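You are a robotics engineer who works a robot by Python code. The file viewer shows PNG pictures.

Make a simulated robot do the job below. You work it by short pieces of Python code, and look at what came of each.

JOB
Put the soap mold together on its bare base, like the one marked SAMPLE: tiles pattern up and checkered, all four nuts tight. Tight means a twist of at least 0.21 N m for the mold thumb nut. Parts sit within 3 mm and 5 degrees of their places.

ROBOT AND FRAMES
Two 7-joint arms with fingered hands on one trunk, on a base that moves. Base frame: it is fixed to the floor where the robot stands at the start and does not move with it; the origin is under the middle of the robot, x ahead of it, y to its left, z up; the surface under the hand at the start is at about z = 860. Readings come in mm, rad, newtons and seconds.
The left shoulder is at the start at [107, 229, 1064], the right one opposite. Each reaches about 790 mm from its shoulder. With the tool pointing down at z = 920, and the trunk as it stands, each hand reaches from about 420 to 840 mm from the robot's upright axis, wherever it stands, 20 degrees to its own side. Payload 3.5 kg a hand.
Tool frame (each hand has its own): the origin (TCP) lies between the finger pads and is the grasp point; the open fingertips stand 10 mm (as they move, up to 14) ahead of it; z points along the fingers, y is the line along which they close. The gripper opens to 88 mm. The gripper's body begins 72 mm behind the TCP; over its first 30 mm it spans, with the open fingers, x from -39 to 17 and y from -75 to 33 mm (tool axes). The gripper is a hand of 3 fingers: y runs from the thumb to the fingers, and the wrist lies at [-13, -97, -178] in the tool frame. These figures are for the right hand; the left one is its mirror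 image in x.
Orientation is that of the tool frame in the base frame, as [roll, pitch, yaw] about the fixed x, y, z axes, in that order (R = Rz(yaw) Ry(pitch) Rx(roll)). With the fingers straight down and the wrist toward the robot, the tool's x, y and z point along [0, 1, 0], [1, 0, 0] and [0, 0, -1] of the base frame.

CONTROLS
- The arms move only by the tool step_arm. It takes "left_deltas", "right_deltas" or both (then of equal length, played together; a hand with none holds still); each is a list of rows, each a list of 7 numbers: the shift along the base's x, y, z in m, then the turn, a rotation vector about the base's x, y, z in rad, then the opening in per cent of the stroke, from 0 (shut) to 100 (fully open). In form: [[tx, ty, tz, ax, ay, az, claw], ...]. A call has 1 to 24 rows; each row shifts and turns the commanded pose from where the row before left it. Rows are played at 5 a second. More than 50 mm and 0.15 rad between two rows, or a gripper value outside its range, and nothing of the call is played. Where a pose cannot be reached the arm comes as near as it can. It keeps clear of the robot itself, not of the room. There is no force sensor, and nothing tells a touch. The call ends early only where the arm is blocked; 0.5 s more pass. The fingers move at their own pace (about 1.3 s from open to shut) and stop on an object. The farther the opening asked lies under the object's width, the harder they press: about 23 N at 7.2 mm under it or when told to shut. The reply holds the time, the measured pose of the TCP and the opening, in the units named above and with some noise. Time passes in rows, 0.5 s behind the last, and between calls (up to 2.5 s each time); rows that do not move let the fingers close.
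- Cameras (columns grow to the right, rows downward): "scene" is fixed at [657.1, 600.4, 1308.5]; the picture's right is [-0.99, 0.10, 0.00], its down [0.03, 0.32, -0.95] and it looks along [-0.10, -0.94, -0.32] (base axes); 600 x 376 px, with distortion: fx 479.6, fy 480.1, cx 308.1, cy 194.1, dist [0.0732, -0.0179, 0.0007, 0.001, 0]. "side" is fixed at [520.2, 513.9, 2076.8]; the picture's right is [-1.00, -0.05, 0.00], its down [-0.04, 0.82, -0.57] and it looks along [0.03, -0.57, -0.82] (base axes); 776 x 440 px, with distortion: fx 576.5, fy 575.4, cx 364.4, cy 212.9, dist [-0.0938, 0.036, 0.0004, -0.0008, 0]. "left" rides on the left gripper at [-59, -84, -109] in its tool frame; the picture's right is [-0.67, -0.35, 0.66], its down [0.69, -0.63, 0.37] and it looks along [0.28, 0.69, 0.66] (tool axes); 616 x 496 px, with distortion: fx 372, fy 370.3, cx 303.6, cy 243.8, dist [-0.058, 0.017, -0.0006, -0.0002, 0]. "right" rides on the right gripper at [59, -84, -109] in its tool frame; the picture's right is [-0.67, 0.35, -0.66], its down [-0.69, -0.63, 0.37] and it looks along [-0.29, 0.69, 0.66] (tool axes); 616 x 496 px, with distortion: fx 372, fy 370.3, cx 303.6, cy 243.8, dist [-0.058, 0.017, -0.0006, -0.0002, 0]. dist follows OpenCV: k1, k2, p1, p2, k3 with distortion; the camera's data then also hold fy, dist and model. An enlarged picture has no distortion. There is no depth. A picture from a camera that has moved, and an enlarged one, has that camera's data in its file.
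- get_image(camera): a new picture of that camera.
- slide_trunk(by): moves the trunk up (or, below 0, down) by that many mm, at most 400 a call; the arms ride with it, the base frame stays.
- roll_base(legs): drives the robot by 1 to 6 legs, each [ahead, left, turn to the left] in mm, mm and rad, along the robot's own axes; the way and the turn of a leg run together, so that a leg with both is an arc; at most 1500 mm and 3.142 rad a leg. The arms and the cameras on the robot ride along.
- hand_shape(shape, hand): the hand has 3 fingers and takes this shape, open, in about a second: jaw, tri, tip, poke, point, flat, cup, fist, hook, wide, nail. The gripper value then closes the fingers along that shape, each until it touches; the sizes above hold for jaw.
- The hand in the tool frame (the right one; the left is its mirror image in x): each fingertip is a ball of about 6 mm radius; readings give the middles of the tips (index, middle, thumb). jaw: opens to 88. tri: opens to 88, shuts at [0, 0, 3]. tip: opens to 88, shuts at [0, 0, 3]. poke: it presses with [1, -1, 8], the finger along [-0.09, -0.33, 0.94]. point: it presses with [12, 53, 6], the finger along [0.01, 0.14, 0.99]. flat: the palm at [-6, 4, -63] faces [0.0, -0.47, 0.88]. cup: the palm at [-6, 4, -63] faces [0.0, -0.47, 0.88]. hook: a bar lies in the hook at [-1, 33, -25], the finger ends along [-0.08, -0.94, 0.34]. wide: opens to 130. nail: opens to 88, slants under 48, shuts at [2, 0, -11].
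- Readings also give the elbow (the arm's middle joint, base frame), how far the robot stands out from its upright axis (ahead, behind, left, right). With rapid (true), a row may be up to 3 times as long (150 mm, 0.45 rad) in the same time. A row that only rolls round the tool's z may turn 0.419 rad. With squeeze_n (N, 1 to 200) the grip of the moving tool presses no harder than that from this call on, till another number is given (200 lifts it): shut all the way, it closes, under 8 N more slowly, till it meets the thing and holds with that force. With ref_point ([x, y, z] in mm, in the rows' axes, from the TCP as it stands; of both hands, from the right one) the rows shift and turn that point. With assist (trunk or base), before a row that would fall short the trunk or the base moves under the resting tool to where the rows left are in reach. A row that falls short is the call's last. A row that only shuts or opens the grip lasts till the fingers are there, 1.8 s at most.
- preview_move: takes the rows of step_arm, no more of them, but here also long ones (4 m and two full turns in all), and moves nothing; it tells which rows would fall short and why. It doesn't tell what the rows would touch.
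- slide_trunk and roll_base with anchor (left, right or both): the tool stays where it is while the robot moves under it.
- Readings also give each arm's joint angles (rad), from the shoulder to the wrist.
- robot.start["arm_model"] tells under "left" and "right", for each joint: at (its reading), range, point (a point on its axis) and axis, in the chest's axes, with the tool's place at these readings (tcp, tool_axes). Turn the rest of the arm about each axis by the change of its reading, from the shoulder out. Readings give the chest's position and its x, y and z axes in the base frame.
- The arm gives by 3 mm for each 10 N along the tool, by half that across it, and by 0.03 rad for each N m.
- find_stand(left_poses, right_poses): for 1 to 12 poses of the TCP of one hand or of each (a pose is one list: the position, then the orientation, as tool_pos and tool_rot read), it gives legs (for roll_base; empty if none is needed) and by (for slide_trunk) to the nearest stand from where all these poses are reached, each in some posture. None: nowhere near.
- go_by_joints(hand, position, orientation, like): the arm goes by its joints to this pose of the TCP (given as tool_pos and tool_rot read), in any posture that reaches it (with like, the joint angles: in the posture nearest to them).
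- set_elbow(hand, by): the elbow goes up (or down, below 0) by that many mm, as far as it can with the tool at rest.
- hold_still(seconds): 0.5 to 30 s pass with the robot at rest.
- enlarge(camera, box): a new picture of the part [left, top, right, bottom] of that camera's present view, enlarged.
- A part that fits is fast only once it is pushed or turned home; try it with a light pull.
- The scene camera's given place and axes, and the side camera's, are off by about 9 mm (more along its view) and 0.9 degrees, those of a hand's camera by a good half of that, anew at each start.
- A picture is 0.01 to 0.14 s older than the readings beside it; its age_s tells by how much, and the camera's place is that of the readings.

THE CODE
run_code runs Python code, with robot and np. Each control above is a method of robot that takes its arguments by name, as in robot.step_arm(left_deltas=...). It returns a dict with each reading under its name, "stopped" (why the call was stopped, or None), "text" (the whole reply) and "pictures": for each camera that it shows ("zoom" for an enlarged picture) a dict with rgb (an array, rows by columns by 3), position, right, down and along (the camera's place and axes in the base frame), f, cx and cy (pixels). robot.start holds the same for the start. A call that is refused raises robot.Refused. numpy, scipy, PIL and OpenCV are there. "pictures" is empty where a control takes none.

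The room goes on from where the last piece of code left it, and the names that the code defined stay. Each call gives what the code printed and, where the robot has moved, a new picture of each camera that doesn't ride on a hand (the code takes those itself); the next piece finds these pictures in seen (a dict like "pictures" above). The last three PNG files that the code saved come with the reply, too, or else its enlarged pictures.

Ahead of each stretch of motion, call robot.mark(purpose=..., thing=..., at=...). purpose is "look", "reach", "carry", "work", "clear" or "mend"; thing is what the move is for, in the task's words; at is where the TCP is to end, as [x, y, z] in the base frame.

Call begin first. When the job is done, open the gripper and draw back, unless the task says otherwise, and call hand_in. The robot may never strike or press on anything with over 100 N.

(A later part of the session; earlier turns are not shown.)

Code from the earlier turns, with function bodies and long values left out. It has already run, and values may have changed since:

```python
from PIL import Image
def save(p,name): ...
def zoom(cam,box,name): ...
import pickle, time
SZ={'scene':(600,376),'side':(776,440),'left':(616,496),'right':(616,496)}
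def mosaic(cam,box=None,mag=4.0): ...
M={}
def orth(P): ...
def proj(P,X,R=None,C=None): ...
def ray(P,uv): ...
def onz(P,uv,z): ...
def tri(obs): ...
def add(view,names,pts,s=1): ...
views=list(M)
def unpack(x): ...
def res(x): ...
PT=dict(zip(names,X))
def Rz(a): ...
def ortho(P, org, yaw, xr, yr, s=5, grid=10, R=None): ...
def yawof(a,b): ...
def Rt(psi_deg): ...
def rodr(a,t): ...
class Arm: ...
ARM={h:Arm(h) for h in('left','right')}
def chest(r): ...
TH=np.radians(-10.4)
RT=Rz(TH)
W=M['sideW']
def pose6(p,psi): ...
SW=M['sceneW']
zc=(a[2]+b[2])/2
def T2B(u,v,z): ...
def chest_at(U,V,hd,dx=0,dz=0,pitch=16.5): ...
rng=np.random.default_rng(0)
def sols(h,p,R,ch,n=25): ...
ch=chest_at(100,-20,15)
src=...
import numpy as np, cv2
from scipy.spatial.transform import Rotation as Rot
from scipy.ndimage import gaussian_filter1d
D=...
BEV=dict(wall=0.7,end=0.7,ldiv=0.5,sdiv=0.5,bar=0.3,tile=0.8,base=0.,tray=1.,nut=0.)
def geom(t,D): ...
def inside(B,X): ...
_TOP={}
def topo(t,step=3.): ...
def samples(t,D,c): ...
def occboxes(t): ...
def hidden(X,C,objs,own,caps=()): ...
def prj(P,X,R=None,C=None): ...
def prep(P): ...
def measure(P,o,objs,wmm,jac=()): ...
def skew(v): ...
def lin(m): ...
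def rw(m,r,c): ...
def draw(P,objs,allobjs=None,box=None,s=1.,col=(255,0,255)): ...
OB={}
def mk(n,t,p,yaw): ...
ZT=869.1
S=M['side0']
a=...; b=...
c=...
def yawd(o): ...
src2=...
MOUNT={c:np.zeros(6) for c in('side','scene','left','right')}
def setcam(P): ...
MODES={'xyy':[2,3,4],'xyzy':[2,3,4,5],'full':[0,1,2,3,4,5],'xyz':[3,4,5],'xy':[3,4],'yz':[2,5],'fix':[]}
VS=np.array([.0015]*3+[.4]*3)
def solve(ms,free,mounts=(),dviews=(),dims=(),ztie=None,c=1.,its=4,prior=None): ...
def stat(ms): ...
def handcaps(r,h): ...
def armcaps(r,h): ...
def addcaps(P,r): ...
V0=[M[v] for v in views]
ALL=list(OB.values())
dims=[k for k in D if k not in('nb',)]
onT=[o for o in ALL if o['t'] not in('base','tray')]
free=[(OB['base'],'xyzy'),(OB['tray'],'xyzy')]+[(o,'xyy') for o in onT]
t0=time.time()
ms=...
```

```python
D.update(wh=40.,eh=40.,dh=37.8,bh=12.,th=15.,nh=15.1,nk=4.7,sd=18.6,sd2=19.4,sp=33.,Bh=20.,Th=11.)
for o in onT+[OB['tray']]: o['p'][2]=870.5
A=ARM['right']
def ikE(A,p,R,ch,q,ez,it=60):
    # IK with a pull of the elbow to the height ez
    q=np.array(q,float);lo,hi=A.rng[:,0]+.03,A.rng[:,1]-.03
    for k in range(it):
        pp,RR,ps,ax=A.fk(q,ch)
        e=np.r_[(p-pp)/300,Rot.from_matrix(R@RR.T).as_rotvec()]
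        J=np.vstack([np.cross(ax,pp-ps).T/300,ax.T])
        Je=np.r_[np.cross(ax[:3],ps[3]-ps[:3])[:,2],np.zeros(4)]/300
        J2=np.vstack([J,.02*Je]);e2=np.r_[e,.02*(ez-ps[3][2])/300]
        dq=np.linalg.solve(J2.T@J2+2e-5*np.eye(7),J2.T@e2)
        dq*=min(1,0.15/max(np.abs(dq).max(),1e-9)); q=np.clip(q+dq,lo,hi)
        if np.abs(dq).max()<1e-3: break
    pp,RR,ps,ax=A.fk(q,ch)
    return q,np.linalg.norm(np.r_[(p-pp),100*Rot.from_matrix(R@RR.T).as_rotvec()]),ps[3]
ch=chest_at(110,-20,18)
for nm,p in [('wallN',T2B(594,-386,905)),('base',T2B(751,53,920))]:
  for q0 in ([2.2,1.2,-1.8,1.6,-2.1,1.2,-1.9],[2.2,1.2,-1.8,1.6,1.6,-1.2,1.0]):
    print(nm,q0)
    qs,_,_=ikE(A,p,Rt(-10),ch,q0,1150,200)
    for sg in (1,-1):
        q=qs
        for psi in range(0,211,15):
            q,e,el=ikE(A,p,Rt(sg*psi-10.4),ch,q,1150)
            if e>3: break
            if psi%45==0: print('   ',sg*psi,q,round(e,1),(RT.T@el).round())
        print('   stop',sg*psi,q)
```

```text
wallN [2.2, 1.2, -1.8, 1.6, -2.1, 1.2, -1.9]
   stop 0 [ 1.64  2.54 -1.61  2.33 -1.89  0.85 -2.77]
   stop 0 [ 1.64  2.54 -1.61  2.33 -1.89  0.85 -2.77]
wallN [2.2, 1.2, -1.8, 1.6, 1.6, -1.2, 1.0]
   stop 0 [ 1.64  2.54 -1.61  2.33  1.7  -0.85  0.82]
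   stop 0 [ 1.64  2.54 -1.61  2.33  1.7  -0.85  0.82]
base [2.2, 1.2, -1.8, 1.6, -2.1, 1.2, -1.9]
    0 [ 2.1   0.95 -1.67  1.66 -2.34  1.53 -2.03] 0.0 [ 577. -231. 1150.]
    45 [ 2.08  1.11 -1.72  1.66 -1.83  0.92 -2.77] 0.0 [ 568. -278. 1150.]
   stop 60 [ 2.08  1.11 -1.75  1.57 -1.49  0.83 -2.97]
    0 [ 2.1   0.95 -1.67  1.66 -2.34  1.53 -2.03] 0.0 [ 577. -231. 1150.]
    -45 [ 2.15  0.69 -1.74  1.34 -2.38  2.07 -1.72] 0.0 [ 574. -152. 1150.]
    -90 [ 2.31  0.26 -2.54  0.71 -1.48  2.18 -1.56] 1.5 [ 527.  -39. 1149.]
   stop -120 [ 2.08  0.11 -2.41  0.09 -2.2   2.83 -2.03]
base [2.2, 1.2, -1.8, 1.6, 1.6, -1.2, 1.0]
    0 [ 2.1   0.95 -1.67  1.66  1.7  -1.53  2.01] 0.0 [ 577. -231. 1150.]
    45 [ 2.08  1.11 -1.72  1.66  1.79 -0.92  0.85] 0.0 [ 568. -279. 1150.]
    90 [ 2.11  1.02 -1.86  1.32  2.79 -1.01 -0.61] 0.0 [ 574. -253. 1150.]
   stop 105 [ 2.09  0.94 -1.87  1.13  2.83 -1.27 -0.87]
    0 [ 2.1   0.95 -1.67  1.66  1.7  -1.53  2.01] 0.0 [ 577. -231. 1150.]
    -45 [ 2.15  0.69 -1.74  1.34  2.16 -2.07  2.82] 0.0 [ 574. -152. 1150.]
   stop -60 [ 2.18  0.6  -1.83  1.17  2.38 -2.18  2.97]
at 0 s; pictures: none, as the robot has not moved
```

```python
def vrodr(a,t):
    K=np.array([[0,-a[2],a[1]],[a[2],0,-a[0]],[-a[1],a[0],0]]); return np.eye(3)+np.sin(t)[:,None,None]*K+(1-np.cos(t))[:,None,None]*(K@K)
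def wristc(A):
    H=np.zeros((3,3));b=np.zeros(3)
    for i in (4,5,6): Q=np.eye(3)-np.outer(A.a[i],A.a[i]);H+=Q;b+=Q@A.p[i]
    return np.linalg.solve(H,b)
for h in ARM:
    A=ARM[h];A.w=wristc(A);A.wt=A.R.T@(A.w-A.tcp);print(h,A.wt,[np.linalg.norm(np.cross(A.a[i],A.w-A.p[i])).round(1) for i in(4,5,6)])
def fk4(A,q):
    n=len(q);R=np.tile(np.eye(3),(n,1,1));t=np.zeros((n,3));ps=[];ax=[]
    for i in range(4):
        ps.append(R@A.p[i]+t);ax.append(R@A.a[i]);Ri=vrodr(A.a[i],q[:,i]-A.q0[i])
        t=t+np.einsum('nij,nj->ni',R,A.p[i]-Ri@A.p[i]);R=R@Ri
    return R@A.w+t,R,np.stack(ps,1),np.stack(ax,1)
def ang(a,u,v):
    u=u-(u@a)[...,None]*a;v=v-(v@a)[...,None]*a
    return np.arctan2(np.cross(u,v)@a,(u*v).sum(-1))
wrap=lambda x:(x+np.pi)%(2*np.pi)-np.pi
def allsol(h,p,R,ch,n=60):
    A=ARM[h];w=ch[1].T@(np.array(p)+R@A.wt-ch[0]);Rc=ch[1].T@R
    g=np.random.default_rng(1);q=g.uniform(A.rng[:4,0],A.rng[:4,1],(n*3,4))
    for k in range(30):
        pw,R4,ps,ax=fk4(A,q);e=w-pw;J=np.cross(ax,pw[:,None]-ps).transpose(0,2,1)
        dq=np.einsum('nji,nj->ni',J,np.linalg.solve(J@J.transpose(0,2,1)+30*np.eye(3),e[...,None])[...,0])
        dq*=np.minimum(1,.5/np.maximum(np.abs(dq).max(1),1e-9))[:,None];q=np.clip(q+dq,A.rng[:4,0],A.rng[:4,1])
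    pw,R4,ps,ax=fk4(A,q);ok=np.linalg.norm(w-pw,axis=1)<.5;q=q[ok];R4=R4[ok];el=ps[ok,3]@ch[1].T+ch[0]
    if len(q)==0: return np.zeros((0,7)),np.zeros((0,3)),np.zeros(0)
    Rw=R4.transpose(0,2,1)@Rc@A.R.T;a5,a6,a7=A.a[4:];v=Rw@a7;c=a5@a6
    al=(c*(a6@a7)-v@a5)/(c*c-1);be=(c*(v@a5)-a6@a7)/(c*c-1);cr=np.cross(a5,a6);g2=(1-al**2-be**2-2*al*be*c)/(cr@cr)
    Q=[];E=[]
    for s in(1,-1):
        z=al[:,None]*a5+be[:,None]*a6+s*np.sqrt(np.maximum(g2,0))[:,None]*cr
        t6=ang(a6,np.tile(a7,(len(z),1)),z);t5=ang(a5,z,v)
        R7=(vrodr(a5,t5)@vrodr(a6,t6)).transpose(0,2,1)@Rw;u=np.cross(a7,a6);t7=ang(a7,np.tile(u,(len(z),1)),R7@u)
        qq=np.hstack([q,wrap(np.stack([t5,t6,t7],1)+A.q0[4:])]);Q.append(qq[g2>=0]);E.append(el[g2>=0])
    Q=np.vstack(Q);E=np.vstack(E);mg=np.minimum(Q-A.rng[:,0],A.rng[:,1]-Q).min(1)
    return Q[mg>0],E[mg>0],mg[mg>0]
BC=OB['base']
def inb(x,y,z): return BC['p']+BC['R']@np.array([x,y,z])
def ino(n,x,y,z): return OB[n]['p']+OB[n]['R']@np.array([x,y,z])
yb=yawd(BC)
tasks=[]
for n in ['g3','y3','g2','y2','y1']: tasks.append((n,ino(n,0,0,5),[yawd(OB[n])]))
tasks+=[('g1',ino('g1',0,0,5),[-101.8,78.2]),('tileFL',inb(33,66,3),[yb,yb+90]),('tileNR',inb(-33,-66,3),[yb]),
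 ('wallF',ino('wallF',-3,0,25),[-16.9]),('wallF>',inb(76,0,90),[yb]),('wallN',ino('wallN',-3,0,25),[-14.3,165.7]),('wallN>',inb(-76,0,90),[yb,yb+180]),
 ('endR',ino('endR',0,0,25),[-101,79]),('endL',ino('endL',0,0,25),[-104.6,75.4]),('endR>',inb(0,-104,50),[yb-90,yb+90]),('endL>',inb(0,104,50),[yb-90,yb+90]),
 ('ldiv',ino('ldiv',0,0,25),[-14.2]),('sdivR',ino('sdivR',0,0,25),[-14.2]),('sdiv>',inb(0,33,50),[yb-90,yb+90]),
 ('barN',ino('barN',0,0,5),[-18.5]),('barF',ino('barF',0,0,5),[-15.1]),('barL>',inb(0,122,50),[yb-90,yb+90]),('barR>',inb(0,-122,50),[yb-90,yb+90]),
 ('n1',ino('n1',0,0,5),[-30]),('n4',ino('n4',0,0,5),[-30]),('nutFL',inb(79,122,60),[20])]
def table(chs):
  for n,p,pss in tasks:
    for psi in pss:
        s='%-7s %5d '%(n,psi)
        for ch in chs:
            Q,E,mg=allsol('right',p,Rt(psi),ch,40);ok=(E[:,2]>980)&(Q[:,2]<0)&(Q[:,0]>0.3)
            for f in(1,-1):
                k=ok&(Q[:,5]*f>0)
                s+=('%s %.2f z%4d '%('AB'[f<0],mg[k].max(),E[k][mg[k].argmax(),2]) if k.any() else '             ')
            s+='| '
        print(s)
table([chest_at(110,-20,18),chest_at(110,30,0),chest_at(70,40,12),chest_at(0,0,10.4)])
```

```text
left [  12.71  -96.86 -177.81] [np.float64(0.0), np.float64(0.0), np.float64(0.1)]
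right [ -12.7   -96.87 -177.85] [np.float64(0.0), np.float64(0.0), np.float64(0.0)]
g3         -4                           |                           |                           | A 0.15 z 983 B 0.15 z 983 | 
y3        -14                           | A 0.03 z1259 B 0.03 z1259 | A 0.07 z1221 B 0.07 z1221 | A 0.25 z1220 B 0.25 z1220 | 
g2         24 A 0.10 z1247 B 0.10 z1247 | A 0.19 z1170 B 0.34 z 983 |              B 0.38 z1172 | A 0.05 z 981 B 0.62 z 981 | 
y2        -22 A 0.24 z1170 B 0.35 z1151 | A 0.11 z1140 B 1.06 z 984 |              B 0.68 z1109 | A 0.07 z 985 B 1.07 z1030 | 
y1        -25 A 0.13 z1120 B 0.53 z1118 | A 0.44 z1078 B 0.44 z1057 |                           |                           | 
g1       -101 A 0.58 z1117 B 0.17 z1144 |                           |                           |                           | 
g1         78 A 0.77 z1079 B 0.63 z 983 |                           |                           |                           | 
tileFL    -10 A 0.69 z1138 B 1.08 z1078 | A 0.67 z1097 B 0.67 z1097 | A 0.74 z1125 B 1.03 z1086 |                           | 
tileFL     79 A 0.88 z1080 B 0.87 z 997 |                           |                           |                           | 
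tileNR    -10 A 0.55 z1184 B 0.56 z 982 | A 0.64 z1177 B 0.83 z 981 | A 0.60 z1161 B 0.73 z 986 | A 0.70 z1138 B 1.19 z1037 | 
wallF     -16 A 0.52 z1131 B 0.72 z1058 | A 0.46 z1158 B 1.00 z 980 | A 0.31 z1146 B 1.05 z 987 | A 0.18 z1138 B 1.08 z1081 | 
wallF>    -10 A 0.71 z1173 B 1.08 z1094 | A 0.43 z1161 B 0.73 z1130 | A 0.50 z1169 B 0.94 z1121 |                           | 
wallN     -14 A 0.01 z1164 B 0.01 z1164 | A 0.39 z1184 B 0.39 z1184 | A 0.26 z1179 B 0.27 z1150 | A 0.41 z1169 B 0.58 z1131 | 
wallN     165 A 0.38 z1129              | A 0.46 z1148              | A 0.39 z1141              | A 0.26 z1122 B 0.02 z1141 | 
wallN>    -10 A 0.61 z1207 B 0.61 z1103 | A 0.63 z1185 B 0.84 z1107 | A 0.66 z1200 B 0.73 z1080 | A 0.72 z1168 B 1.05 z1098 | 
wallN>    169 A 0.46 z1170 B 0.37 z1175 |                           |                           |                           | 
endR     -101 A 0.50 z1130 B 0.64 z1123 | A 0.57 z1113 B 0.80 z1087 | A 0.63 z1093 B 0.63 z1084 |                           | 
endR       79                           |                           |                           |                           | 
endL     -104 A 0.28 z1231 B 0.27 z1239 | A 0.51 z1204 B 0.28 z1231 | A 0.43 z1195 B 0.32 z1195 | A 0.58 z1179 B 0.28 z1179 | 
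endL       75 A 0.23 z1222 B 0.22 z1174 | A 0.46 z 980 B 0.46 z 980 | A 0.49 z 997 B 0.45 z 997 | A 0.77 z 982 B 0.54 z 982 | 
endR>    -100 A 0.54 z1172 B 0.15 z1166 | A 0.54 z1136 B 0.10 z1096 | A 0.56 z1150 B 0.12 z1115 |                           | 
endR>      79 A 1.07 z1114 B 0.61 z 980 | A 0.97 z1104 B 0.74 z 990 | A 1.03 z1107 B 0.66 z 984 |                           | 
endL>    -100                           |                           |                           |                           | 
endL>      79 A 0.89 z1119 B 0.91 z1008 |                           | A 0.56 z1098 B 0.55 z1057 |                           | 
ldiv      -14 A 0.46 z1082 B 0.46 z1082 | A 0.63 z1155 B 0.71 z 982 | A 0.54 z1141 B 0.74 z 985 | A 0.52 z1151 B 1.05 z 983 | 
sdivR     -14 A 0.24 z1151 B 0.24 z1151 | A 0.34 z1141 B 0.65 z 990 | A 0.20 z1173 B 0.49 z1135 | A 0.26 z1142 B 0.93 z 981 | 
sdiv>    -100                           |                           |                           |                           | 
sdiv>      79 A 0.91 z1128 B 0.86 z 983 | A 0.65 z1104 B 0.65 z1048 | A 0.85 z1111 B 0.84 z1008 |                           | 
barN      -18                           | A 0.25 z1172 B 0.26 z1158 | A 0.03 z1247 B 0.06 z1202 | A 0.32 z1164 B 0.32 z1153 | 
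barF      -15 A 0.30 z1138 B 1.07 z 980 | A 0.05 z 980 B 1.03 z1069 | A 0.14 z 985 B 0.95 z1072 |                           | 
barL>    -100                           |                           |                           |                           | 
barL>      79 A 0.89 z1115 B 0.88 z1024 |                           | A 0.41 z1091 B 0.40 z1074 |                           | 
barR>    -100 A 0.56 z1175 B 0.18 z1170 | A 0.52 z1146 B 0.10 z1099 | A 0.58 z1151 B 0.11 z1117 |                           | 
barR>      79 A 1.07 z1021 B 0.57 z 983 | A 0.98 z1104 B 0.71 z 988 | A 1.03 z1107 B 0.64 z 982 |                           | 
n1        -30 A 0.21 z1130 B 1.01 z1025 | A 0.11 z 991 B 0.75 z1078 | A 0.24 z1010 B 0.54 z1072 |                           | 
n4        -30 A 0.12 z1218 B 0.12 z1218 |              B 0.56 z1131 | A 0.37 z1182 B 0.41 z1154 |              B 0.62 z1123 | 
nutFL      20 A 0.13 z1130 B 0.76 z1114 |                           |                           |                           |
at 0 s; pictures: none, as the robot has not moved
```

```python
need=[('y2',ino('y2',0,0,5),-22,-1),('y1',ino('y1',0,0,5),-25,-1),('g1',ino('g1',0,0,5),78,-1),('tFL',inb(33,66,3),yb,-1),('wF',ino('wallF',-3,0,25),-17,-1),('wF>',inb(76,0,90),yb,-1),
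('wN',ino('wallN',-3,0,25),165.7,1),('wN>',inb(-76,0,90),yb,1),('eR',ino('endR',0,0,25),-101,-1),('eL>',inb(0,104,70),yb+90,-1),('eL',ino('endL',0,0,25),-104,1),('eR>',inb(0,-104,70),yb-90,1),('sR',ino('sdivR',0,0,25),-14,-1),
('bN',ino('barN',0,0,5),-18,-1),('bL>',inb(0,122,70),yb+90,-1),('n4',ino('n4',0,0,5),-40,-1),('nFL',inb(79,122,70),20,-1)]
print('            ',' '.join('%4s'%n[0] for n in need))
for U in (115,):
  for V in (-20,10,40):
    for hd in (6,10.4,15,20):
        ch=chest_at(U,V,hd);s=[]
        for n,p,psi,f in need:
            Q,E,mg=allsol('right',p,Rt(psi),ch,30);k=(E[:,2]>1020)&(Q[:,5]*f>0)&(Q[:,2]<0.8)&(Q[:,0]>0)
            s.append('%4.2f'%mg[k].max() if k.any() else '   -')
        print('%3d %3d %4.1f'%(U,V,hd),' '.join(s))
L=M['left0']
for uv in [(915,2210),(945,2250),(765,2235),(1600,1990),(1600,1905)]:
    d=RT.T@ray(L,np.array(uv)*1763/1649);c=RT.T@L['C'];print(uv,c+d*(395-c[0])/d[0],c-d*c[2]/d[2])
```

```text
y2   y1   g1  tFL   wF  wF>   wN  wN>   eR  eL>   eL  eR>   sR   bN  bL>   n4  nFL
115 -20  6.0 0.84 0.98    - 0.70 0.80 0.82 0.50 0.62 0.61    - 0.47 0.49 0.50 0.07    - 0.36    -
115 -20 10.4 0.54 1.01 0.38 0.85 0.76 0.99 0.48 0.62 0.60 0.62 0.39 0.49 0.39    - 0.46 0.25    -
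115 -20 15.0 0.41 0.97 0.32 1.00 0.72 1.07 0.43 0.63 0.62 0.85 0.31 0.45 0.31    - 0.76 0.15 0.63
115 -20 20.0 0.29 0.51 0.23 1.04 0.69 1.04 0.52 0.55 0.64 0.85 0.23 0.42 0.16    - 0.90 0.08 0.88
115  10  6.0 0.94 0.81    - 0.82 0.85 0.94 0.47 0.62 0.72 0.54 0.40 0.51 0.55 0.07 0.33 0.37    -
115  10 10.4 0.53 0.84 0.42 0.96 0.80 1.07 0.44 0.62 0.72 0.79 0.33 0.47 0.42    - 0.70 0.27 0.57
115  10 15.0 0.41 0.85 0.27 1.09 0.77 1.10 0.36 0.57 0.74 0.84 0.26 0.43 0.28    - 0.87 0.18 0.83
115  10 20.0 0.30 0.84 0.18 1.02 0.74 1.05 0.50 0.47 0.74 0.77 0.18 0.40 0.14    - 0.82 0.12 1.02
115  40  6.0 1.02 0.55    - 0.92 0.90 1.03 0.43 0.62 0.84 0.72 0.36 0.48 0.53 0.07 0.62 0.40 0.49
115  40 10.4 0.54 0.61    - 1.05 0.85 1.10 0.39 0.58 0.84 0.85 0.29 0.45 0.39    - 0.82 0.30 0.78
115  40 15.0 0.43 0.62 0.23 1.06 0.83 1.10 0.30 0.50 0.84 0.76 0.21 0.41 0.26    - 0.80 0.23 0.97
115  40 20.0 0.32 0.59 0.15 0.94 0.51 1.03 0.48 0.41 0.84 0.74 0.13 0.37 0.12    - 0.76 0.18 1.14
(915, 2210) [395.   191.92 592.24] [441.52 397.96   0.  ]
(945, 2250) [395.   273.51 341.55] [415.37 390.49   0.  ]
(765, 2235) [395.   213.06 688.42] [456.57 506.7    0.  ]
(1600, 1990) [395.   -50.   526.14] [433.14 -29.67   0.  ]
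(1600, 1905) [395.   -71.18 762.78] [471.4  -56.51   0.  ]
at 0 s; pictures: none, as the robot has not moved
```

```python
src3=r'''
def rot_of(r,h='right'): return Rot.from_euler('xyz',r[h+'_tool_rot']).as_matrix()
def psi_of(R): return np.degrees(np.arctan2(R[1,1],R[0,1]))
def tilt_of(R,psi=None):
    return Rot.from_matrix(R@Rt(psi_of(R)).T).as_rotvec()
LOG=[];LAST={'r':robot.start}
# commanded state: position, psi (deg, unwrapped), tilt (world rotvec), opening in mm
CMD={h:dict(p=np.array(robot.start[h+'_tool_pos'],float),psi=0.,tilt=np.zeros(3),g=88.) for h in('left','right')}
def Rc(c): return Rot.from_rotvec(c['tilt']).as_matrix()@Rt(c['psi'])
def vec(c): return np.r_[c['p'],c['psi'],c['tilt'],c['g']]
def unvec(v): return dict(p=v[:3].copy(),psi=float(v[3]),tilt=v[4:7].copy(),g=float(v[7]))
def wp(p=None,psi=None,tilt=None,g=None,r=0,v=45,d=None): return dict(p=p,psi=psi,tilt=tilt,g=g,r=r,v=v,d=d)
def plan(wps,h='right',acc=14.,wmax=8.2,start=None):
    c=dict(start or CMD[h]);Vs=[vec(c)];rs=[0];vs=[]
    for w in wps:
        for k in('p','psi','tilt','g'):
            if w[k] is not None: c[k]=np.array(w[k],float) if k in('p','tilt') else w[k]
        if w['d'] is not None: c['p']=c['p']+np.array(w['d'],float)
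        Vs.append(vec(c));rs.append(w['r']);vs.append(w['v'])
    def dist(a,b): return max(np.linalg.norm(a[:3]-b[:3]),np.hypot(a[3]-b[3],np.degrees(np.linalg.norm(a[4:7]-b[4:7])))*45/wmax,1e-6)
    Ls=[dist(Vs[i],Vs[i+1]) for i in range(len(vs))];pts=[Vs[0]];vm=[vs[0]]
    def lin_(a,b,v):
        n=max(1,int(dist(a,b)/.5))
        for t in np.arange(1,n+1)/n: pts.append(a+(b-a)*t);vm.append(v)
    for i in range(len(vs)):
        if i<len(vs)-1 and rs[i+1]>0:
            a=Vs[i+1]+(Vs[i]-Vs[i+1])*min(rs[i+1]/Ls[i],1. if i==0 else .5 if rs[i]>0 else 1.)
            b=Vs[i+1]+(Vs[i+2]-Vs[i+1])*min(rs[i+1]/Ls[i+1],.5 if rs[i+2]>0 and i+2<len(vs) else 1.)
            if dist(pts[-1],a)>1e-3: lin_(pts[-1],a,vs[i])
            n=max(4,int((dist(a,Vs[i+1])+dist(b,Vs[i+1]))/.5))
            for t in np.arange(1,n+1)/n: pts.append((1-t)**2*a+2*t*(1-t)*Vs[i+1]+t*t*b);vm.append(vs[i]*(1-t)+vs[i+1]*t)
        elif dist(pts[-1],Vs[i+1])>1e-3 or len(pts)==1: lin_(pts[-1],Vs[i+1],vs[i])
    pts=np.array(pts);ds=np.array([dist(pts[i],pts[i+1]) for i in range(len(pts)-1)]);v=np.array(vm,float);v[0]=min(v[0],5);v[-1]=min(v[-1],3)
    for i in range(1,len(v)): v[i]=min(v[i],np.sqrt(v[i-1]**2+2*acc*ds[i-1]))
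    for i in range(len(v)-2,-1,-1): v[i]=min(v[i],np.sqrt(v[i+1]**2+2*acc*ds[i]))
    T=np.r_[0,np.cumsum(ds*2/(v[1:]+v[:-1]))];n=max(1,int(np.ceil(T[-1]-.05)))
    ts=np.arange(1,n+1)/n*T[-1]
    return [unvec(np.array([np.interp(t,T,pts[:,k]) for k in range(8)])) for t in ts]
def rows_of(cs,h='right',start=None):
    c0=start or CMD[h];rows=[]
    for c in cs:
        rows.append([float(x) for x in np.r_[(c['p']-c0['p'])/1000,Rot.from_matrix(Rc(c)@Rc(c0).T).as_rotvec(),np.clip(c['g']/88*100,0,100)]]);c0=c
    return rows
def rep(r,h='right'):
    c=CMD[h];p=np.array(r[h+'_tool_pos']);e=Rot.from_matrix(rot_of(r,h)@Rc(c).T).as_rotvec()
    print('t%.1f'%r['t'],'p',p,'err',p-c['p'],'rot',np.degrees(e),'w',r[h+'_width'],'q',np.array(r[h+'_joint angles']),'elb',(RT.T@np.array(r[h+'_elbow'])).round(),'STOP '+str(r['stopped']) if r['stopped'] else '')
def run(cs,h='right',quiet=False,**kw):
    n=len(cs);k=int(np.ceil(n/24));cuts=np.linspace(0,n,k+1).round().astype(int)
    for a,b in zip(cuts[:-1],cuts[1:]):
        r=robot.step_arm(**{h+'_deltas':rows_of(cs[a:b],h)},**kw);CMD[h]=dict(cs[b-1]);LAST['r']=r
        LOG.append({k:v for k,v in r.items() if k!='pictures'})
        if not quiet: rep(r,h)
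        if r['stopped']: print(r['text']);raise RuntimeError('stopped')
    return r
def go(*wps,h='right',quiet=False,**kw): return run(plan(wps,h),h,quiet,**kw)
def grip(g,h='right',**kw):
    c=dict(CMD[h]);c['g']=g;return run([c],h,**kw)
def prev(cs,h='right'):
    if len(cs)>24: cs=[cs[i] for i in np.linspace(0,len(cs)-1,24).round().astype(int)]
    t=robot.preview_move(**{h+'_deltas':rows_of(cs,h)})['text'];print(len(cs),t.split('\n')[0]);return 'fall short' not in t
def mark(purpose,thing,at): robot.mark(purpose=purpose,thing=thing,at=[float(round(x,1)) for x in at])
'''
open('mot.py','w').write(src3); exec(src3)
y3=ino('y3',0,0,0)
cs=plan([wp(y3+[0,0,45],-14.1,g=66)]); prev(cs)
cs=plan([wp(y3+[0,0,45],-14.1,g=66),wp(y3+[0,0,10]),wp(y3+[0,0,110],r=40),wp(inb(-33,-66,100),yb,r=40),wp(inb(-33,-66,10))]); prev(cs)
def tipsw(r,h='right'): return np.array(r[h+'_tool_pos'])+np.array(r[h+'_fingertips'])@rot_of(r,h).T
def tipcrops(P,r,h='right',half=22,size=300):
    out=[]
    T=tipsw(r,h)
    for t in (T[:2].mean(0),T[2]):
        uv,z=prj(P,t[None]);u=uv[0];s=size/(2*half*P['f']/z[0])
        A_=np.array([[s,0,size/2-s*u[0]],[0,s,size/2-s*u[1]]]);im=cv2.warpAffine(P['rgb'],A_,(size,size),flags=cv2.INTER_CUBIC)
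        im=(255*(im/255.)**.6).astype(np.uint8)
        for tt in T:
            d=tt-P['C'];d/=np.linalg.norm(d);a=np.cross(d,[0,0,1.]);a/=np.linalg.norm(a);b=np.cross(d,a);an=np.arange(24)*np.pi/12
            uu,_=prj(P,tt+6*(np.cos(an)[:,None]*a+np.sin(an)[:,None]*b))
            for x in uu*s+A_[:,2]: cv2.circle(im,(int(x[0]),int(x[1])),1,(255,0,255),-1)
        out.append(im)
    return out
def shot(cam,box=None,mag=4.,r=None):
    P=mosaic(cam,box,mag);P['R0']=orth(P);P['C0']=np.array(P['position']);setcam(P);P['r']={k:v for k,v in (r or LAST['r']).items() if k!='pictures'};addcaps(P,P['r']);return P
Pa=shot('side',[425,70,500,215],6);Pb=shot('scene',[360,60,430,110],6)
r0=robot.start
Image.fromarray(np.vstack([np.hstack(tipcrops(M['right0'],r0)+tipcrops(M['left0'],r0,'left')),np.hstack(tipcrops(Pa,r0)+tipcrops(Pb,r0))])).save('a1.png')
```

```text
9 every row is in reach
21 every row is in reach
at 0 s; pictures: scene, side, a1.png
```

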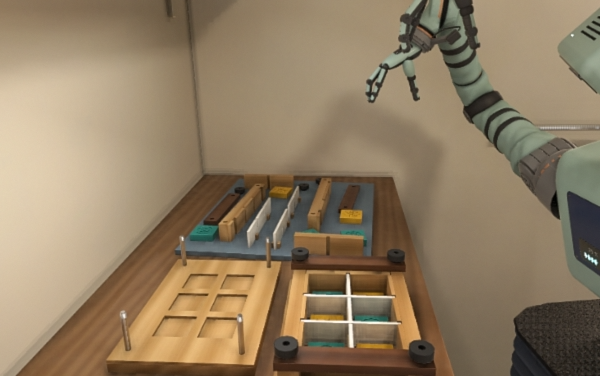

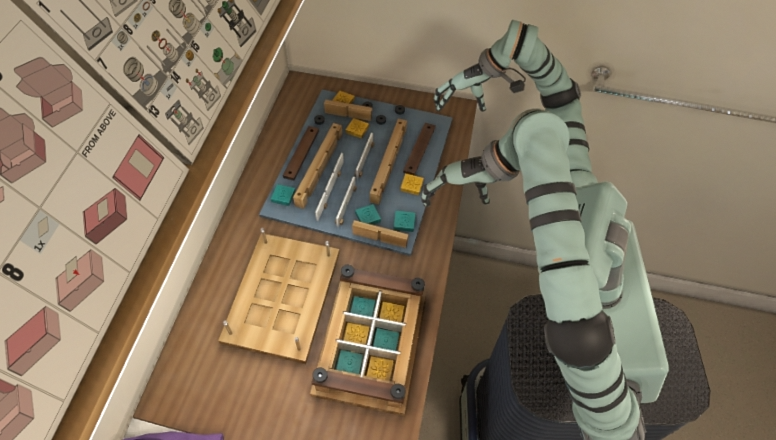

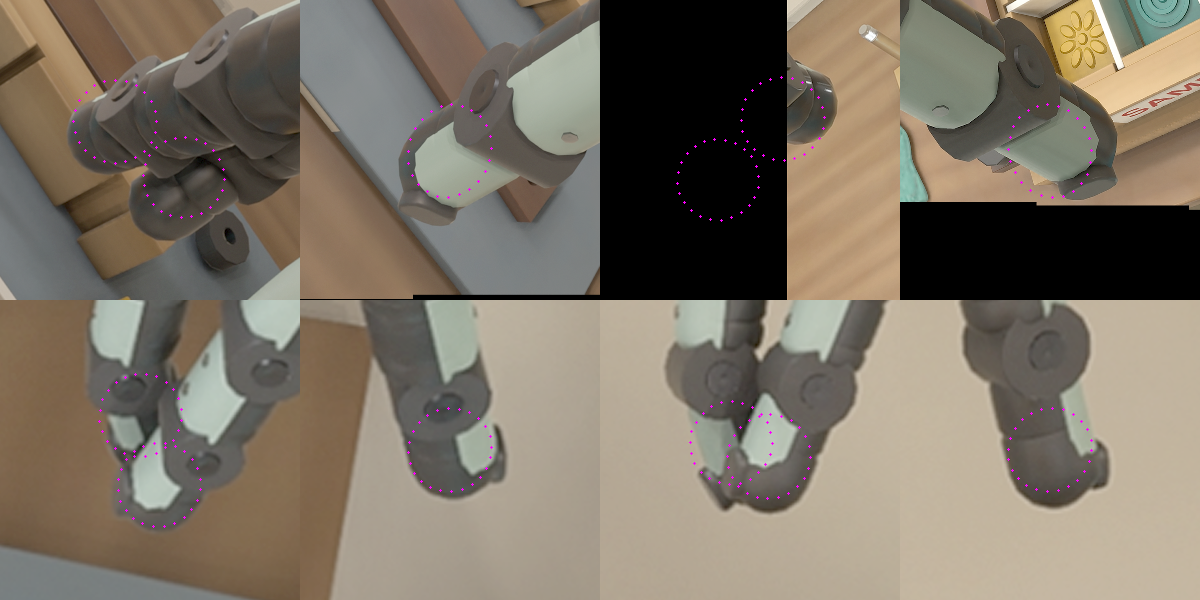

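```python
mark('reach','yellow tile',y3+[0,0,15])
r=go(wp(y3+[0,0,75],-14.1,g=66,r=40),wp(y3+[0,0,42]))
print(r['text'])
Pr=shot('right',None,2.5)
Image.fromarray(draw(Pr,ALL,box=[0,0,Pr['rgb'].shape[1],Pr['rgb'].shape[0]],s=-1100)).save('a1.png')
```

```text
t3.0 p [ 448.8 -416.3  913.3] err [-0.88 -0.61  0.8 ] rot [-0.18  0.01  0.42] w 68.8 q [-0.41  1.64  0.85  2.22  1.67 -1.44  1.33] elb [ 190. -512. 1071.] 
t: 3.0
left_tool_pos: [397.5, -79.1, 1275.3]
left_tool_rot: [-3.138, -0.002, 1.572]
left_width: 87.7
left_shape: jaw
left_fingertips: [[-4.6, 48.4, 2.4], [9.7, 49.9, 2.6], [0.9, -50.1, 0.3]]
left_joint angles: [2.965, 0.56, -1.51, 1.148, -1.901, 2.18, -2.681]
left_elbow: [240.8, 188.0, 1331.8]
right_tool_pos: [448.8, -416.3, 913.3]
right_tool_rot: [3.141, 0.003, 1.332]
right_width: 68.8
right_shape: jaw
right_fingertips: [[4.9, 39.0, 3.8], [-9.2, 39.0, 3.8], [0.3, -40.5, 2.5]]
right_joint angles: [-0.408, 1.642, 0.846, 2.217, 1.67, -1.438, 1.328]
right_elbow: [94.4, -538.3, 1071.4]
right joints allow a turn about the tool's z of: [1.571, -1.745]
trunk travel left (down, up): [-125.0, 330.0]
robot x, y, heading: [2.7, -0.5, 0.006]
stands out: [507.0, 238.0, 284.0, 611.0]
chest position: [58.6, -2.0, 1038.4]
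chest axes: [[0.9588, 0.0005, -0.2842], [0.0, 1.0, 0.0019], [0.2842, -0.0018, 0.9588]]
at 3 s; pictures: scene, side, a1.png
```

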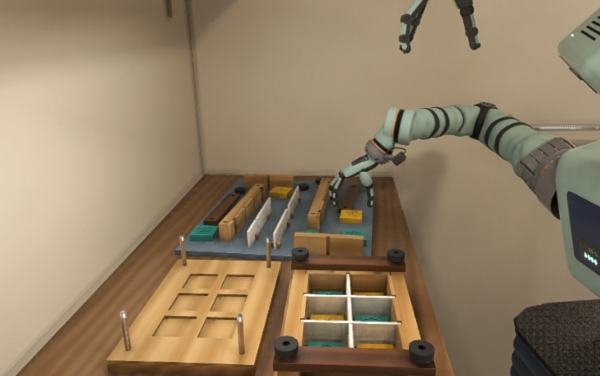

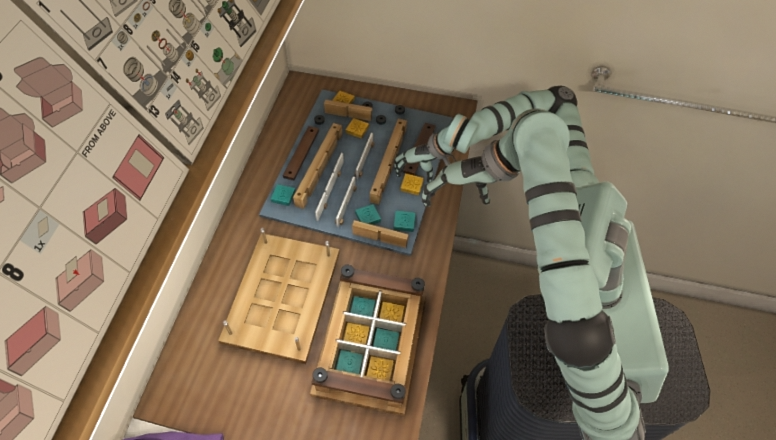

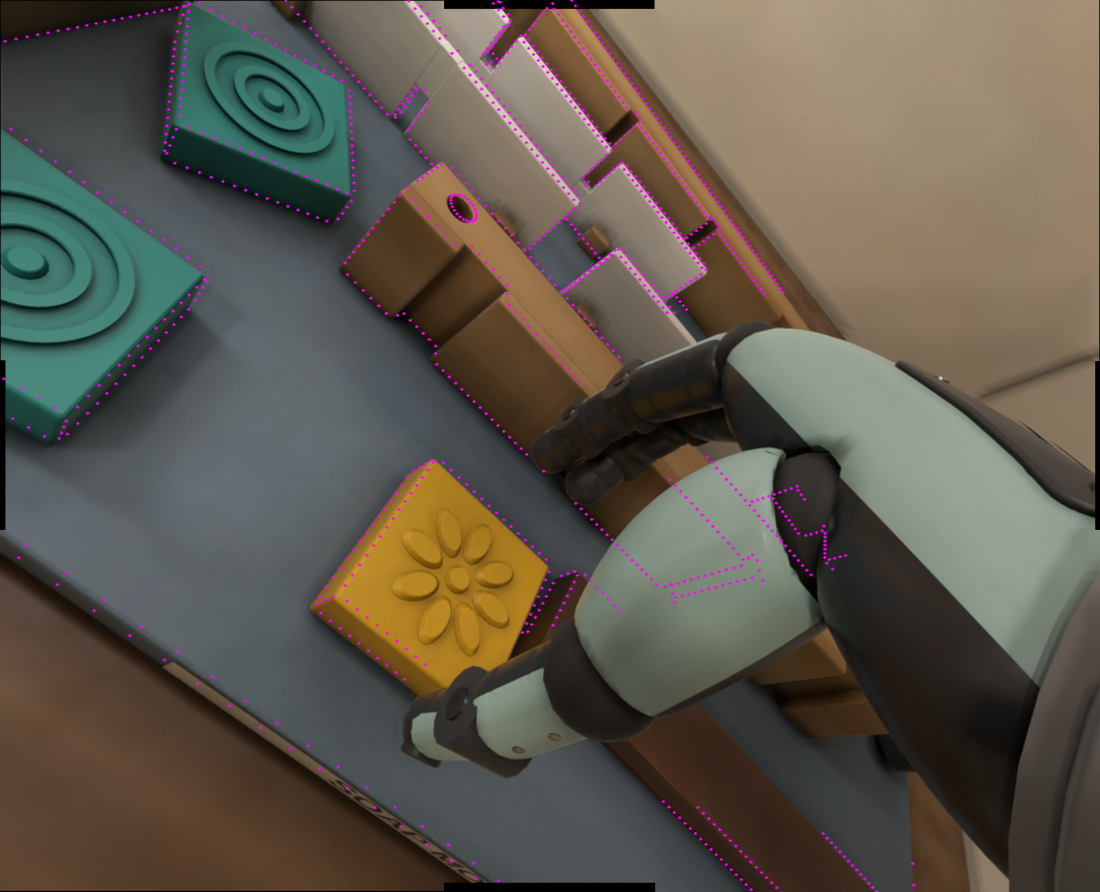

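```python
s=Pr['rgb'].shape[1]/1100
PALM=(np.array([(565,620),(590,540),(655,470),(720,438),(705,335),(738,308),(800,315),(905,348),(1005,400),(1200,560),(1200,1000),(995,1000),(995,865),(892,750),(812,640),(745,690),(655,730),(605,755),(535,660)])*s-[Pr['cx'],Pr['cy']])/Pr['f']
def maskpalm(P):
    prep(P)
    if P['cam']=='right':
        cv2.fillPoly(P['ok'],[(PALM*P['f']+[P['cx'],P['cy']]).astype(np.int32)],0)
def handcaps(r,h):
    p=np.array(r[h+'_tool_pos']);R=Rot.from_euler('xyz',r[h+'_tool_rot']).as_matrix();sx=1 if h=='right' else -1
    tips=np.array(r[h+'_fingertips']);cs=[]
    def seg(a,b,r0,r1,n):
        for t in np.linspace(0,1,n): cs.append((p+R@(np.array(a)*(1-t)+np.array(b)*t),r0*(1-t)+r1*t))
    for tp,bx in zip(tips[:2],(8,-12)):
        k=[bx*sx,tp[1]*.6+22,-42];seg(tp+[0,0,1],k,8.,10.5,9);seg(k,[bx*sx,12,-85],10,12,6)
    tp=tips[2];k=[tp[0],tp[1]*.5-22,-42];seg(tp+[0,0,1],k,8.5,10,9);seg(k,[-8*sx,-38,-90],11,13,6)
    return cs,p,R
def armcaps(r,h):
    cs,p,R=handcaps(r,h);sx=1 if h=='right' else -1
    w=p+R@np.array([-13*sx,-97,-178]);a=p+R@np.array([-13*sx,-64,-134]);e=np.array(r[h+'_elbow'])
    c2=[(p+R@np.array([-6*sx,0,-85]),25),(p+R@np.array([-8*sx,-25,-100]),27),(p+R@np.array([-10*sx,-45,-115]),29),(a,42),(w,52),(p+R@np.array([59*sx,-84,-109]),22)]+[(w*(1-t)+e*t,48) for t in np.linspace(0,1,8)]
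    return cs,c2
_shot=shot
def shot(cam,box=None,mag=4.,r=None):
    P=_shot(cam,box,mag,r);maskpalm(P);return P
addcaps(Pr,Pr['r']);maskpalm(Pr);maskpalm(M['right0'])
import copy
MS0=[m for P in V0 for o in ALL for m in [measure(P,o,ALL,.8,dims)] if m]
HV=[M['left0'],M['right0'],Pr]
for w in (3,1.5,.8):
    ms=[m for o in ALL for m in [measure(Pr,o,ALL,w,dims)] if m]
    solve(ms,[],dviews=[Pr],c=w*.6);print(stat(ms),np.degrees(Pr['dv'][:3]),Pr['dv'][3:])
MSH=ms
sd=solve(MS0+MSH,free,mounts=MOUNT.keys(),dviews=HV,dims=[k for k in dims if k not in('wh','eh','sp')],ztie=(OB['tray'],onT),c=.5,its=6)
for k,v in MOUNT.items(): print(k,np.degrees(v[:3]),v[3:],np.degrees(sd[k][:3]),sd[k][3:])
for P in HV: print(np.degrees(P['dv'][:3]),P['dv'][3:])
print({k:round(float(v),2) for k,v in D.items()})
for n in('base','tray','y3'): print(n,OB[n]['p'],round(yawd(OB[n]),2))
def boxof(cam,X,pad=12):
    # box in the camera's own picture round the world points X
    K={'side':(576.5,364.4,212.9,-.0938),'scene':(479.6,308.1,194.1,.0732),'left':(372,303.6,243.8,-.058),'right':(372,303.6,243.8,-.058)}[cam]
    if cam in('side','scene'): R,C=M[cam+'0']['R'],M[cam+'0']['C']
    else: R,C=camnow(cam)
    q=(np.array(X)-C)@R;q=q[q[:,2]>20];x=q[:,:2]/q[:,2:];x=x.clip(-1.1,1.1);x=x*(1+K[3]*(x**2).sum(1))[:,None];u=x*K[0]+K[1:3];W_,H_=SZ[cam]
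    return [max(0,u[:,0].min()-pad),max(0,u[:,1].min()-pad),min(W_,u[:,0].max()+pad),min(H_,u[:,1].max()+pad)]
def camnow(cam):
    p=robot.get_image(camera=cam)['pictures'][cam];return orth(p),np.array(p['position'])
T=tipsw(r)
Pa=shot('side',boxof('side',T),6);Pb=shot('scene',boxof('scene',T),6)
Image.fromarray(np.vstack([np.hstack(tipcrops(Pr,r)+tipcrops(M['right0'],r0)),np.hstack(tipcrops(Pa,r)+tipcrops(Pb,r))])).save('a1.png')
```

```text
n=931/932 med=0.17 in=70% [ 0.   -0.06  0.05] [ 1.1  -0.46  0.64]
n=920/924 med=0.16 in=82% [-0.02 -0.03  0.06] [ 1.04 -0.55  0.65]
n=899/925 med=0.14 in=86% [-0.03 -0.02  0.06] [ 0.96 -0.6   0.7 ]
side [ 0.16 -0.28 -0.16] [-4.26  4.7   0.74] [0.02 0.06 0.09] [2.02 1.17 1.62]
scene [-0.86  0.06  0.55] [  0.4    6.03 -13.93] [0.01 0.1  0.04] [2.16 1.51 1.15]
left [-0.41 -0.21 -0.11] [1.31 0.67 0.17] [0.11 0.09 0.11] [1.34 1.   1.34]
right [-0.05 -0.16  0.44] [-0.49 -2.09 -3.07] [0.09 0.07 0.09] [1.23 1.02 1.21]
[-0.04 -0.02 -0.01] [0.02 0.01 0.  ]
[ 0.03 -0.01  0.01] [-0.01  0.21 -0.74]
[-0.03 -0.01  0.03] [ 0.   -0.25  0.69]
{'wl': 136.47, 'wb': 10.17, 'wi': 15.98, 'wh': 40.0, 'g1': 113.77, 'g2': 96.08, 'g3': 36.31, 'g4': 29.93, 'py': 122.48, 'px': 79.78, 'hr': 4.71, 'el': 68.81, 'et': 7.95, 'eg': 3.37, 'ed': 4.97, 'eh': 40.0, 'dt': 2.59, 'dl': 100.44, 'ds': 68.81, 'dh': 37.83, 'sw': 3.49, 'sp': 33.0, 'sd': 18.56, 'sd2': 19.65, 'bw': 15.97, 'bl': 94.3, 'bh': 11.7, 'br': 4.88, 'tw': 24.98, 'th': 14.81, 'tp': 2.0, 'nr': 14.75, 'nh': 14.86, 'nk': 4.58, 'nb': 4.0, 'Bx': 100.23, 'By': 145.42, 'Bh': 19.66, 'kp': 33.12, 'kw': 25.8, 'kd': 4.0, 'pr': 3.94, 'ph': 59.88, 'Tx': 200.51, 'Ty': 240.55, 'Th': 11.33}
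base [750.24 -80.26 877.76] -10.33
tray [ 586.21 -488.99  868.05] -14.19
y3 [ 450.15 -414.33  868.05] -14.1
at 3 s; pictures: a1.png
```

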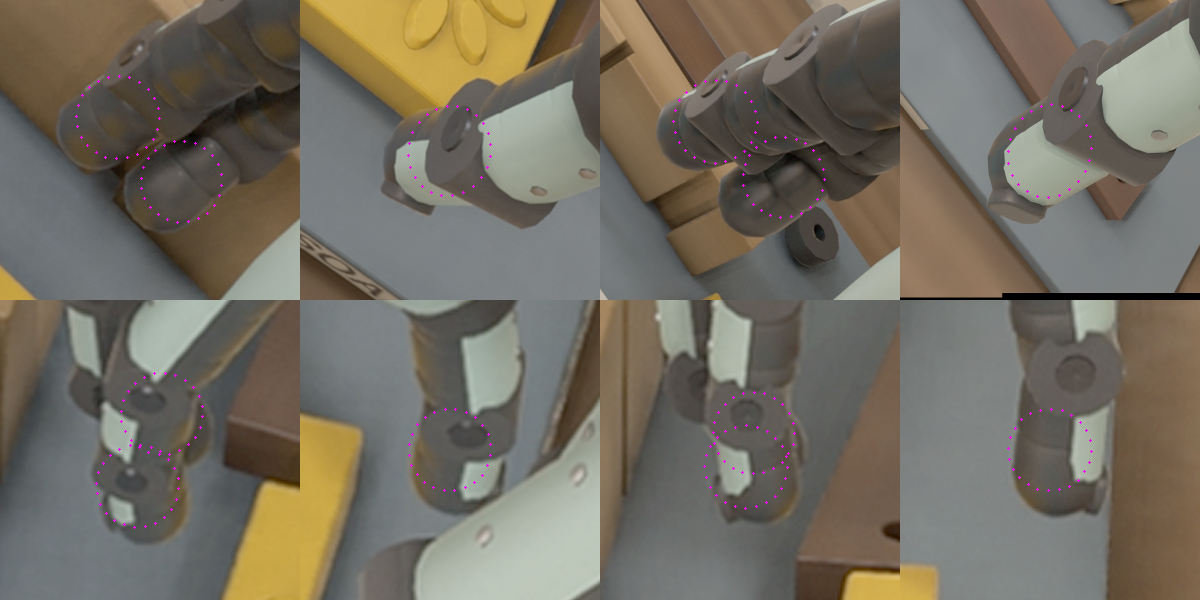

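```python
k=100/100.25
for key in D: D[key]*=k
D.update(Bx=100.,By=145.,Tx=200.,Ty=240.,wh=40.,eh=40.,sp=33.,kp=33.,nb=4.)
dz=880.-OB['base']['p'][2]
for o in ALL: o['p'][2]+=dz
fd=[k for k in dims if k not in('wh','eh','sp','Bx','By','Tx','Ty','kp')]
free2=[(OB['base'],'xyy')]+free[1:]
for c in (4,2,.5): sd=solve(MS0+MSH,free2,mounts=MOUNT.keys(),dviews=HV,dims=fd if c<1 else (),ztie=(OB['tray'],onT),c=c,its=5)
for k,v in MOUNT.items(): print(k,np.degrees(v[:3]),v[3:],np.degrees(sd[k][:3]),sd[k][3:])
for P in HV: print(np.degrees(P['dv'][:3]),P['dv'][3:])
print({k:round(float(v),2) for k,v in D.items()}); print(stat(MS0),stat(MSH))
for n in('base','tray','y3'): print(n,OB[n]['p'],round(yawd(OB[n]),2))
setcam(Pa);setcam(Pb)
Image.fromarray(np.vstack([np.hstack(tipcrops(Pr,r)+tipcrops(M['right0'],r0)),np.hstack(tipcrops(Pa,r)+tipcrops(Pb,r))])).save('a1.png')
```

```text
side [ 0.15 -0.29 -0.16] [-3.91  3.46  2.74] [0.01 0.06 0.09] [2.01 0.71 0.47]
scene [-0.86  0.05  0.55] [  0.68   4.13 -12.01] [0.01 0.1  0.04] [2.16 0.28 0.72]
left [-0.41 -0.22 -0.12] [ 0.84 -0.17 -0.07] [0.11 0.09 0.11] [0.86 0.81 0.86]
right [-0.04 -0.16  0.43] [ 0.55 -3.13 -3.75] [0.09 0.07 0.09] [0.68 0.84 0.63]
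[-0.04 -0.02 -0.01] [ 0.01 -0.   -0.  ]
[ 0.02 -0.01  0.01] [-0.11  0.2  -0.45]
[-0.03 -0.    0.03] [ 0.12 -0.25  0.38]
{'wl': 136.11, 'wb': 10.14, 'wi': 15.9, 'wh': 40.0, 'g1': 113.46, 'g2': 95.84, 'g3': 36.21, 'g4': 29.86, 'py': 122.15, 'px': 79.57, 'hr': 4.7, 'el': 68.63, 'et': 7.92, 'eg': 3.36, 'ed': 4.98, 'eh': 40.0, 'dt': 2.59, 'dl': 100.51, 'ds': 68.69, 'dh': 37.75, 'sw': 3.44, 'sp': 33.0, 'sd': 18.55, 'sd2': 19.64, 'bw': 15.92, 'bl': 94.05, 'bh': 11.71, 'br': 4.87, 'tw': 24.91, 'th': 14.83, 'tp': 2.0, 'nr': 14.71, 'nh': 14.87, 'nk': 4.6, 'nb': 4.0, 'Bx': 100.0, 'By': 145.0, 'Bh': 19.6, 'kp': 33.0, 'kw': 25.73, 'kd': 3.99, 'pr': 3.93, 'ph': 59.76, 'Tx': 200.0, 'Ty': 240.0, 'Th': 11.22}
n=12979/13386 med=0.08 in=91% n=899/925 med=0.10 in=89%
base [749.64 -80.79 880.  ] -10.32
tray [ 586.14 -488.49  870.25] -14.18
y3 [ 450.42 -414.01  870.25] -14.09
at 3 s; pictures: a1.png
```

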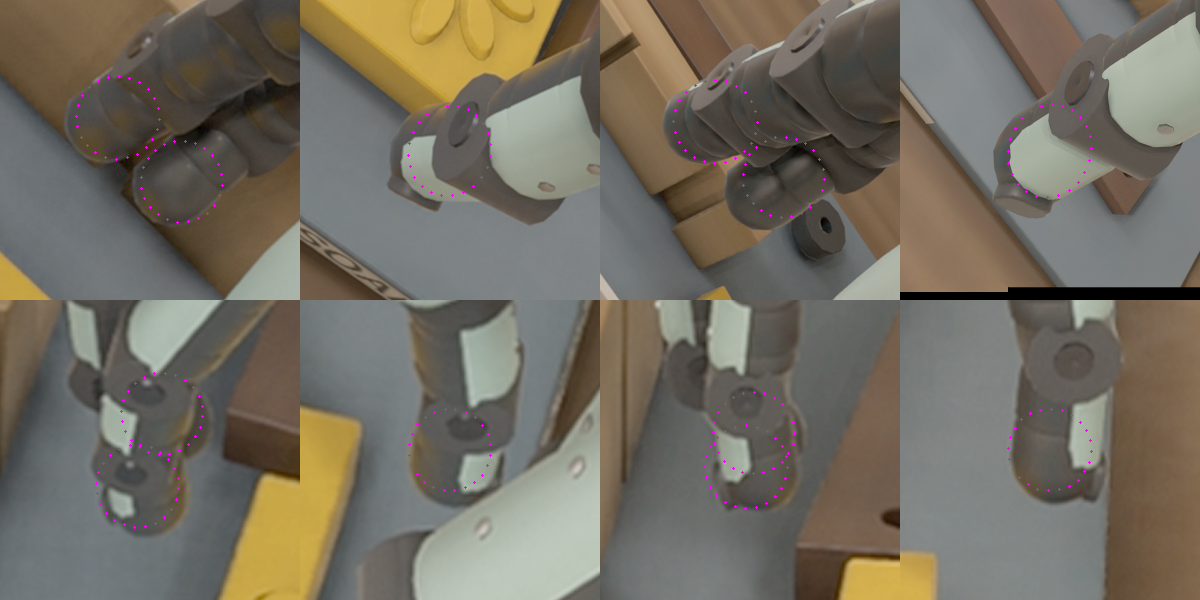

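```python
def err(h='right',r=None):
    r=r or LAST['r'];return np.array(r[h+'_tool_pos'])-CMD[h]['p'],np.degrees(Rot.from_matrix(rot_of(r,h)@Rc(CMD[h]).T).as_rotvec())
EP,ER=err()
def tcp_for(n,x,y,z,psi): return ino(n,x,y,z)+Rt(psi)@np.array([1.,.75,0])
def attach(n,h='right'):
    r=LAST['r'];R=rot_of(r,h);o=OB[n];o['hand']=(R.T@(o['p']-np.array(r[h+'_tool_pos'])),R.T@o['R'])
def follow(n,h='right'):
    r=LAST['r'];R=rot_of(r,h);o=OB[n];o['p']=np.array(r[h+'_tool_pos'])+R@o['hand'][0];o['R']=R@o['hand'][1]
psi=yawd(OB['y3'])
g=tcp_for('y3',0,0,16,psi)
mark('reach','yellow tile',g)
go(wp(g-EP,psi-ER[2],g=62,v=20))
r=grip(40,squeeze_n=12);print(r['right_fingertips']);attach('y3')
tgt=inb(-33,-66,0)+Rt(yb)@np.array([1.,.75,0])+[0,0,16+6];yb=yawd(BC)
mark('carry','yellow tile',tgt-[0,0,9])
a=CMD['right']['p'].copy();a[2]=985;b=tgt-EP;b[2]=985
cs=plan([wp(a,r=60),wp(b,yb-ER[2],r=45),wp(tgt-EP)])
print(np.array([c['p'] for c in cs]).round())
if prev(cs): r=run(cs)
```

```text
t4.0 p [ 449.2 -412.2  887.5] err [-3.07  0.42  2.05] rot [-0.03  0.1   0.19] w 61.4 q [-0.42  1.66  0.75  2.23  1.56 -1.35  1.37] elb [ 194. -515. 1074.] 
t5.2 p [ 449.2 -412.4  887.6] err [-3.07  0.22  2.15] rot [-0.06 -0.02  0.19] w 44.3 q [-0.42  1.66  0.75  2.23  1.56 -1.35  1.37] elb [ 194. -515. 1074.] 
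[[5.4, 27.5, 3.1], [-8.8, 27.2, 3.3], [0.7, -29.7, 2.2]]
[[ 452. -413.  896.]
 [ 452. -413.  920.]
 [ 456. -409.  955.]
 [ 477. -386.  982.]
 [ 506. -355.  985.]
 [ 535. -324.  985.]
 [ 564. -293.  985.]
 [ 593. -261.  985.]
 [ 622. -230.  985.]
 [ 651. -199.  985.]
 [ 680. -168.  985.]
 [ 704. -142.  965.]
 [ 707. -138.  932.]
 [ 707. -138.  910.]
 [ 707. -138.  901.]]
15 every row is in reach
t9.6 p [ 705.2 -136.1  903.3] err [-1.96  2.26  2.1 ] rot [ 0.22 -0.08 -0.03] w 39.3 q [ 1.52  0.66 -0.72  1.33  1.31 -1.92  1.55] elb [ 455. -240.  990.]
at 10 s; pictures: scene, side
```

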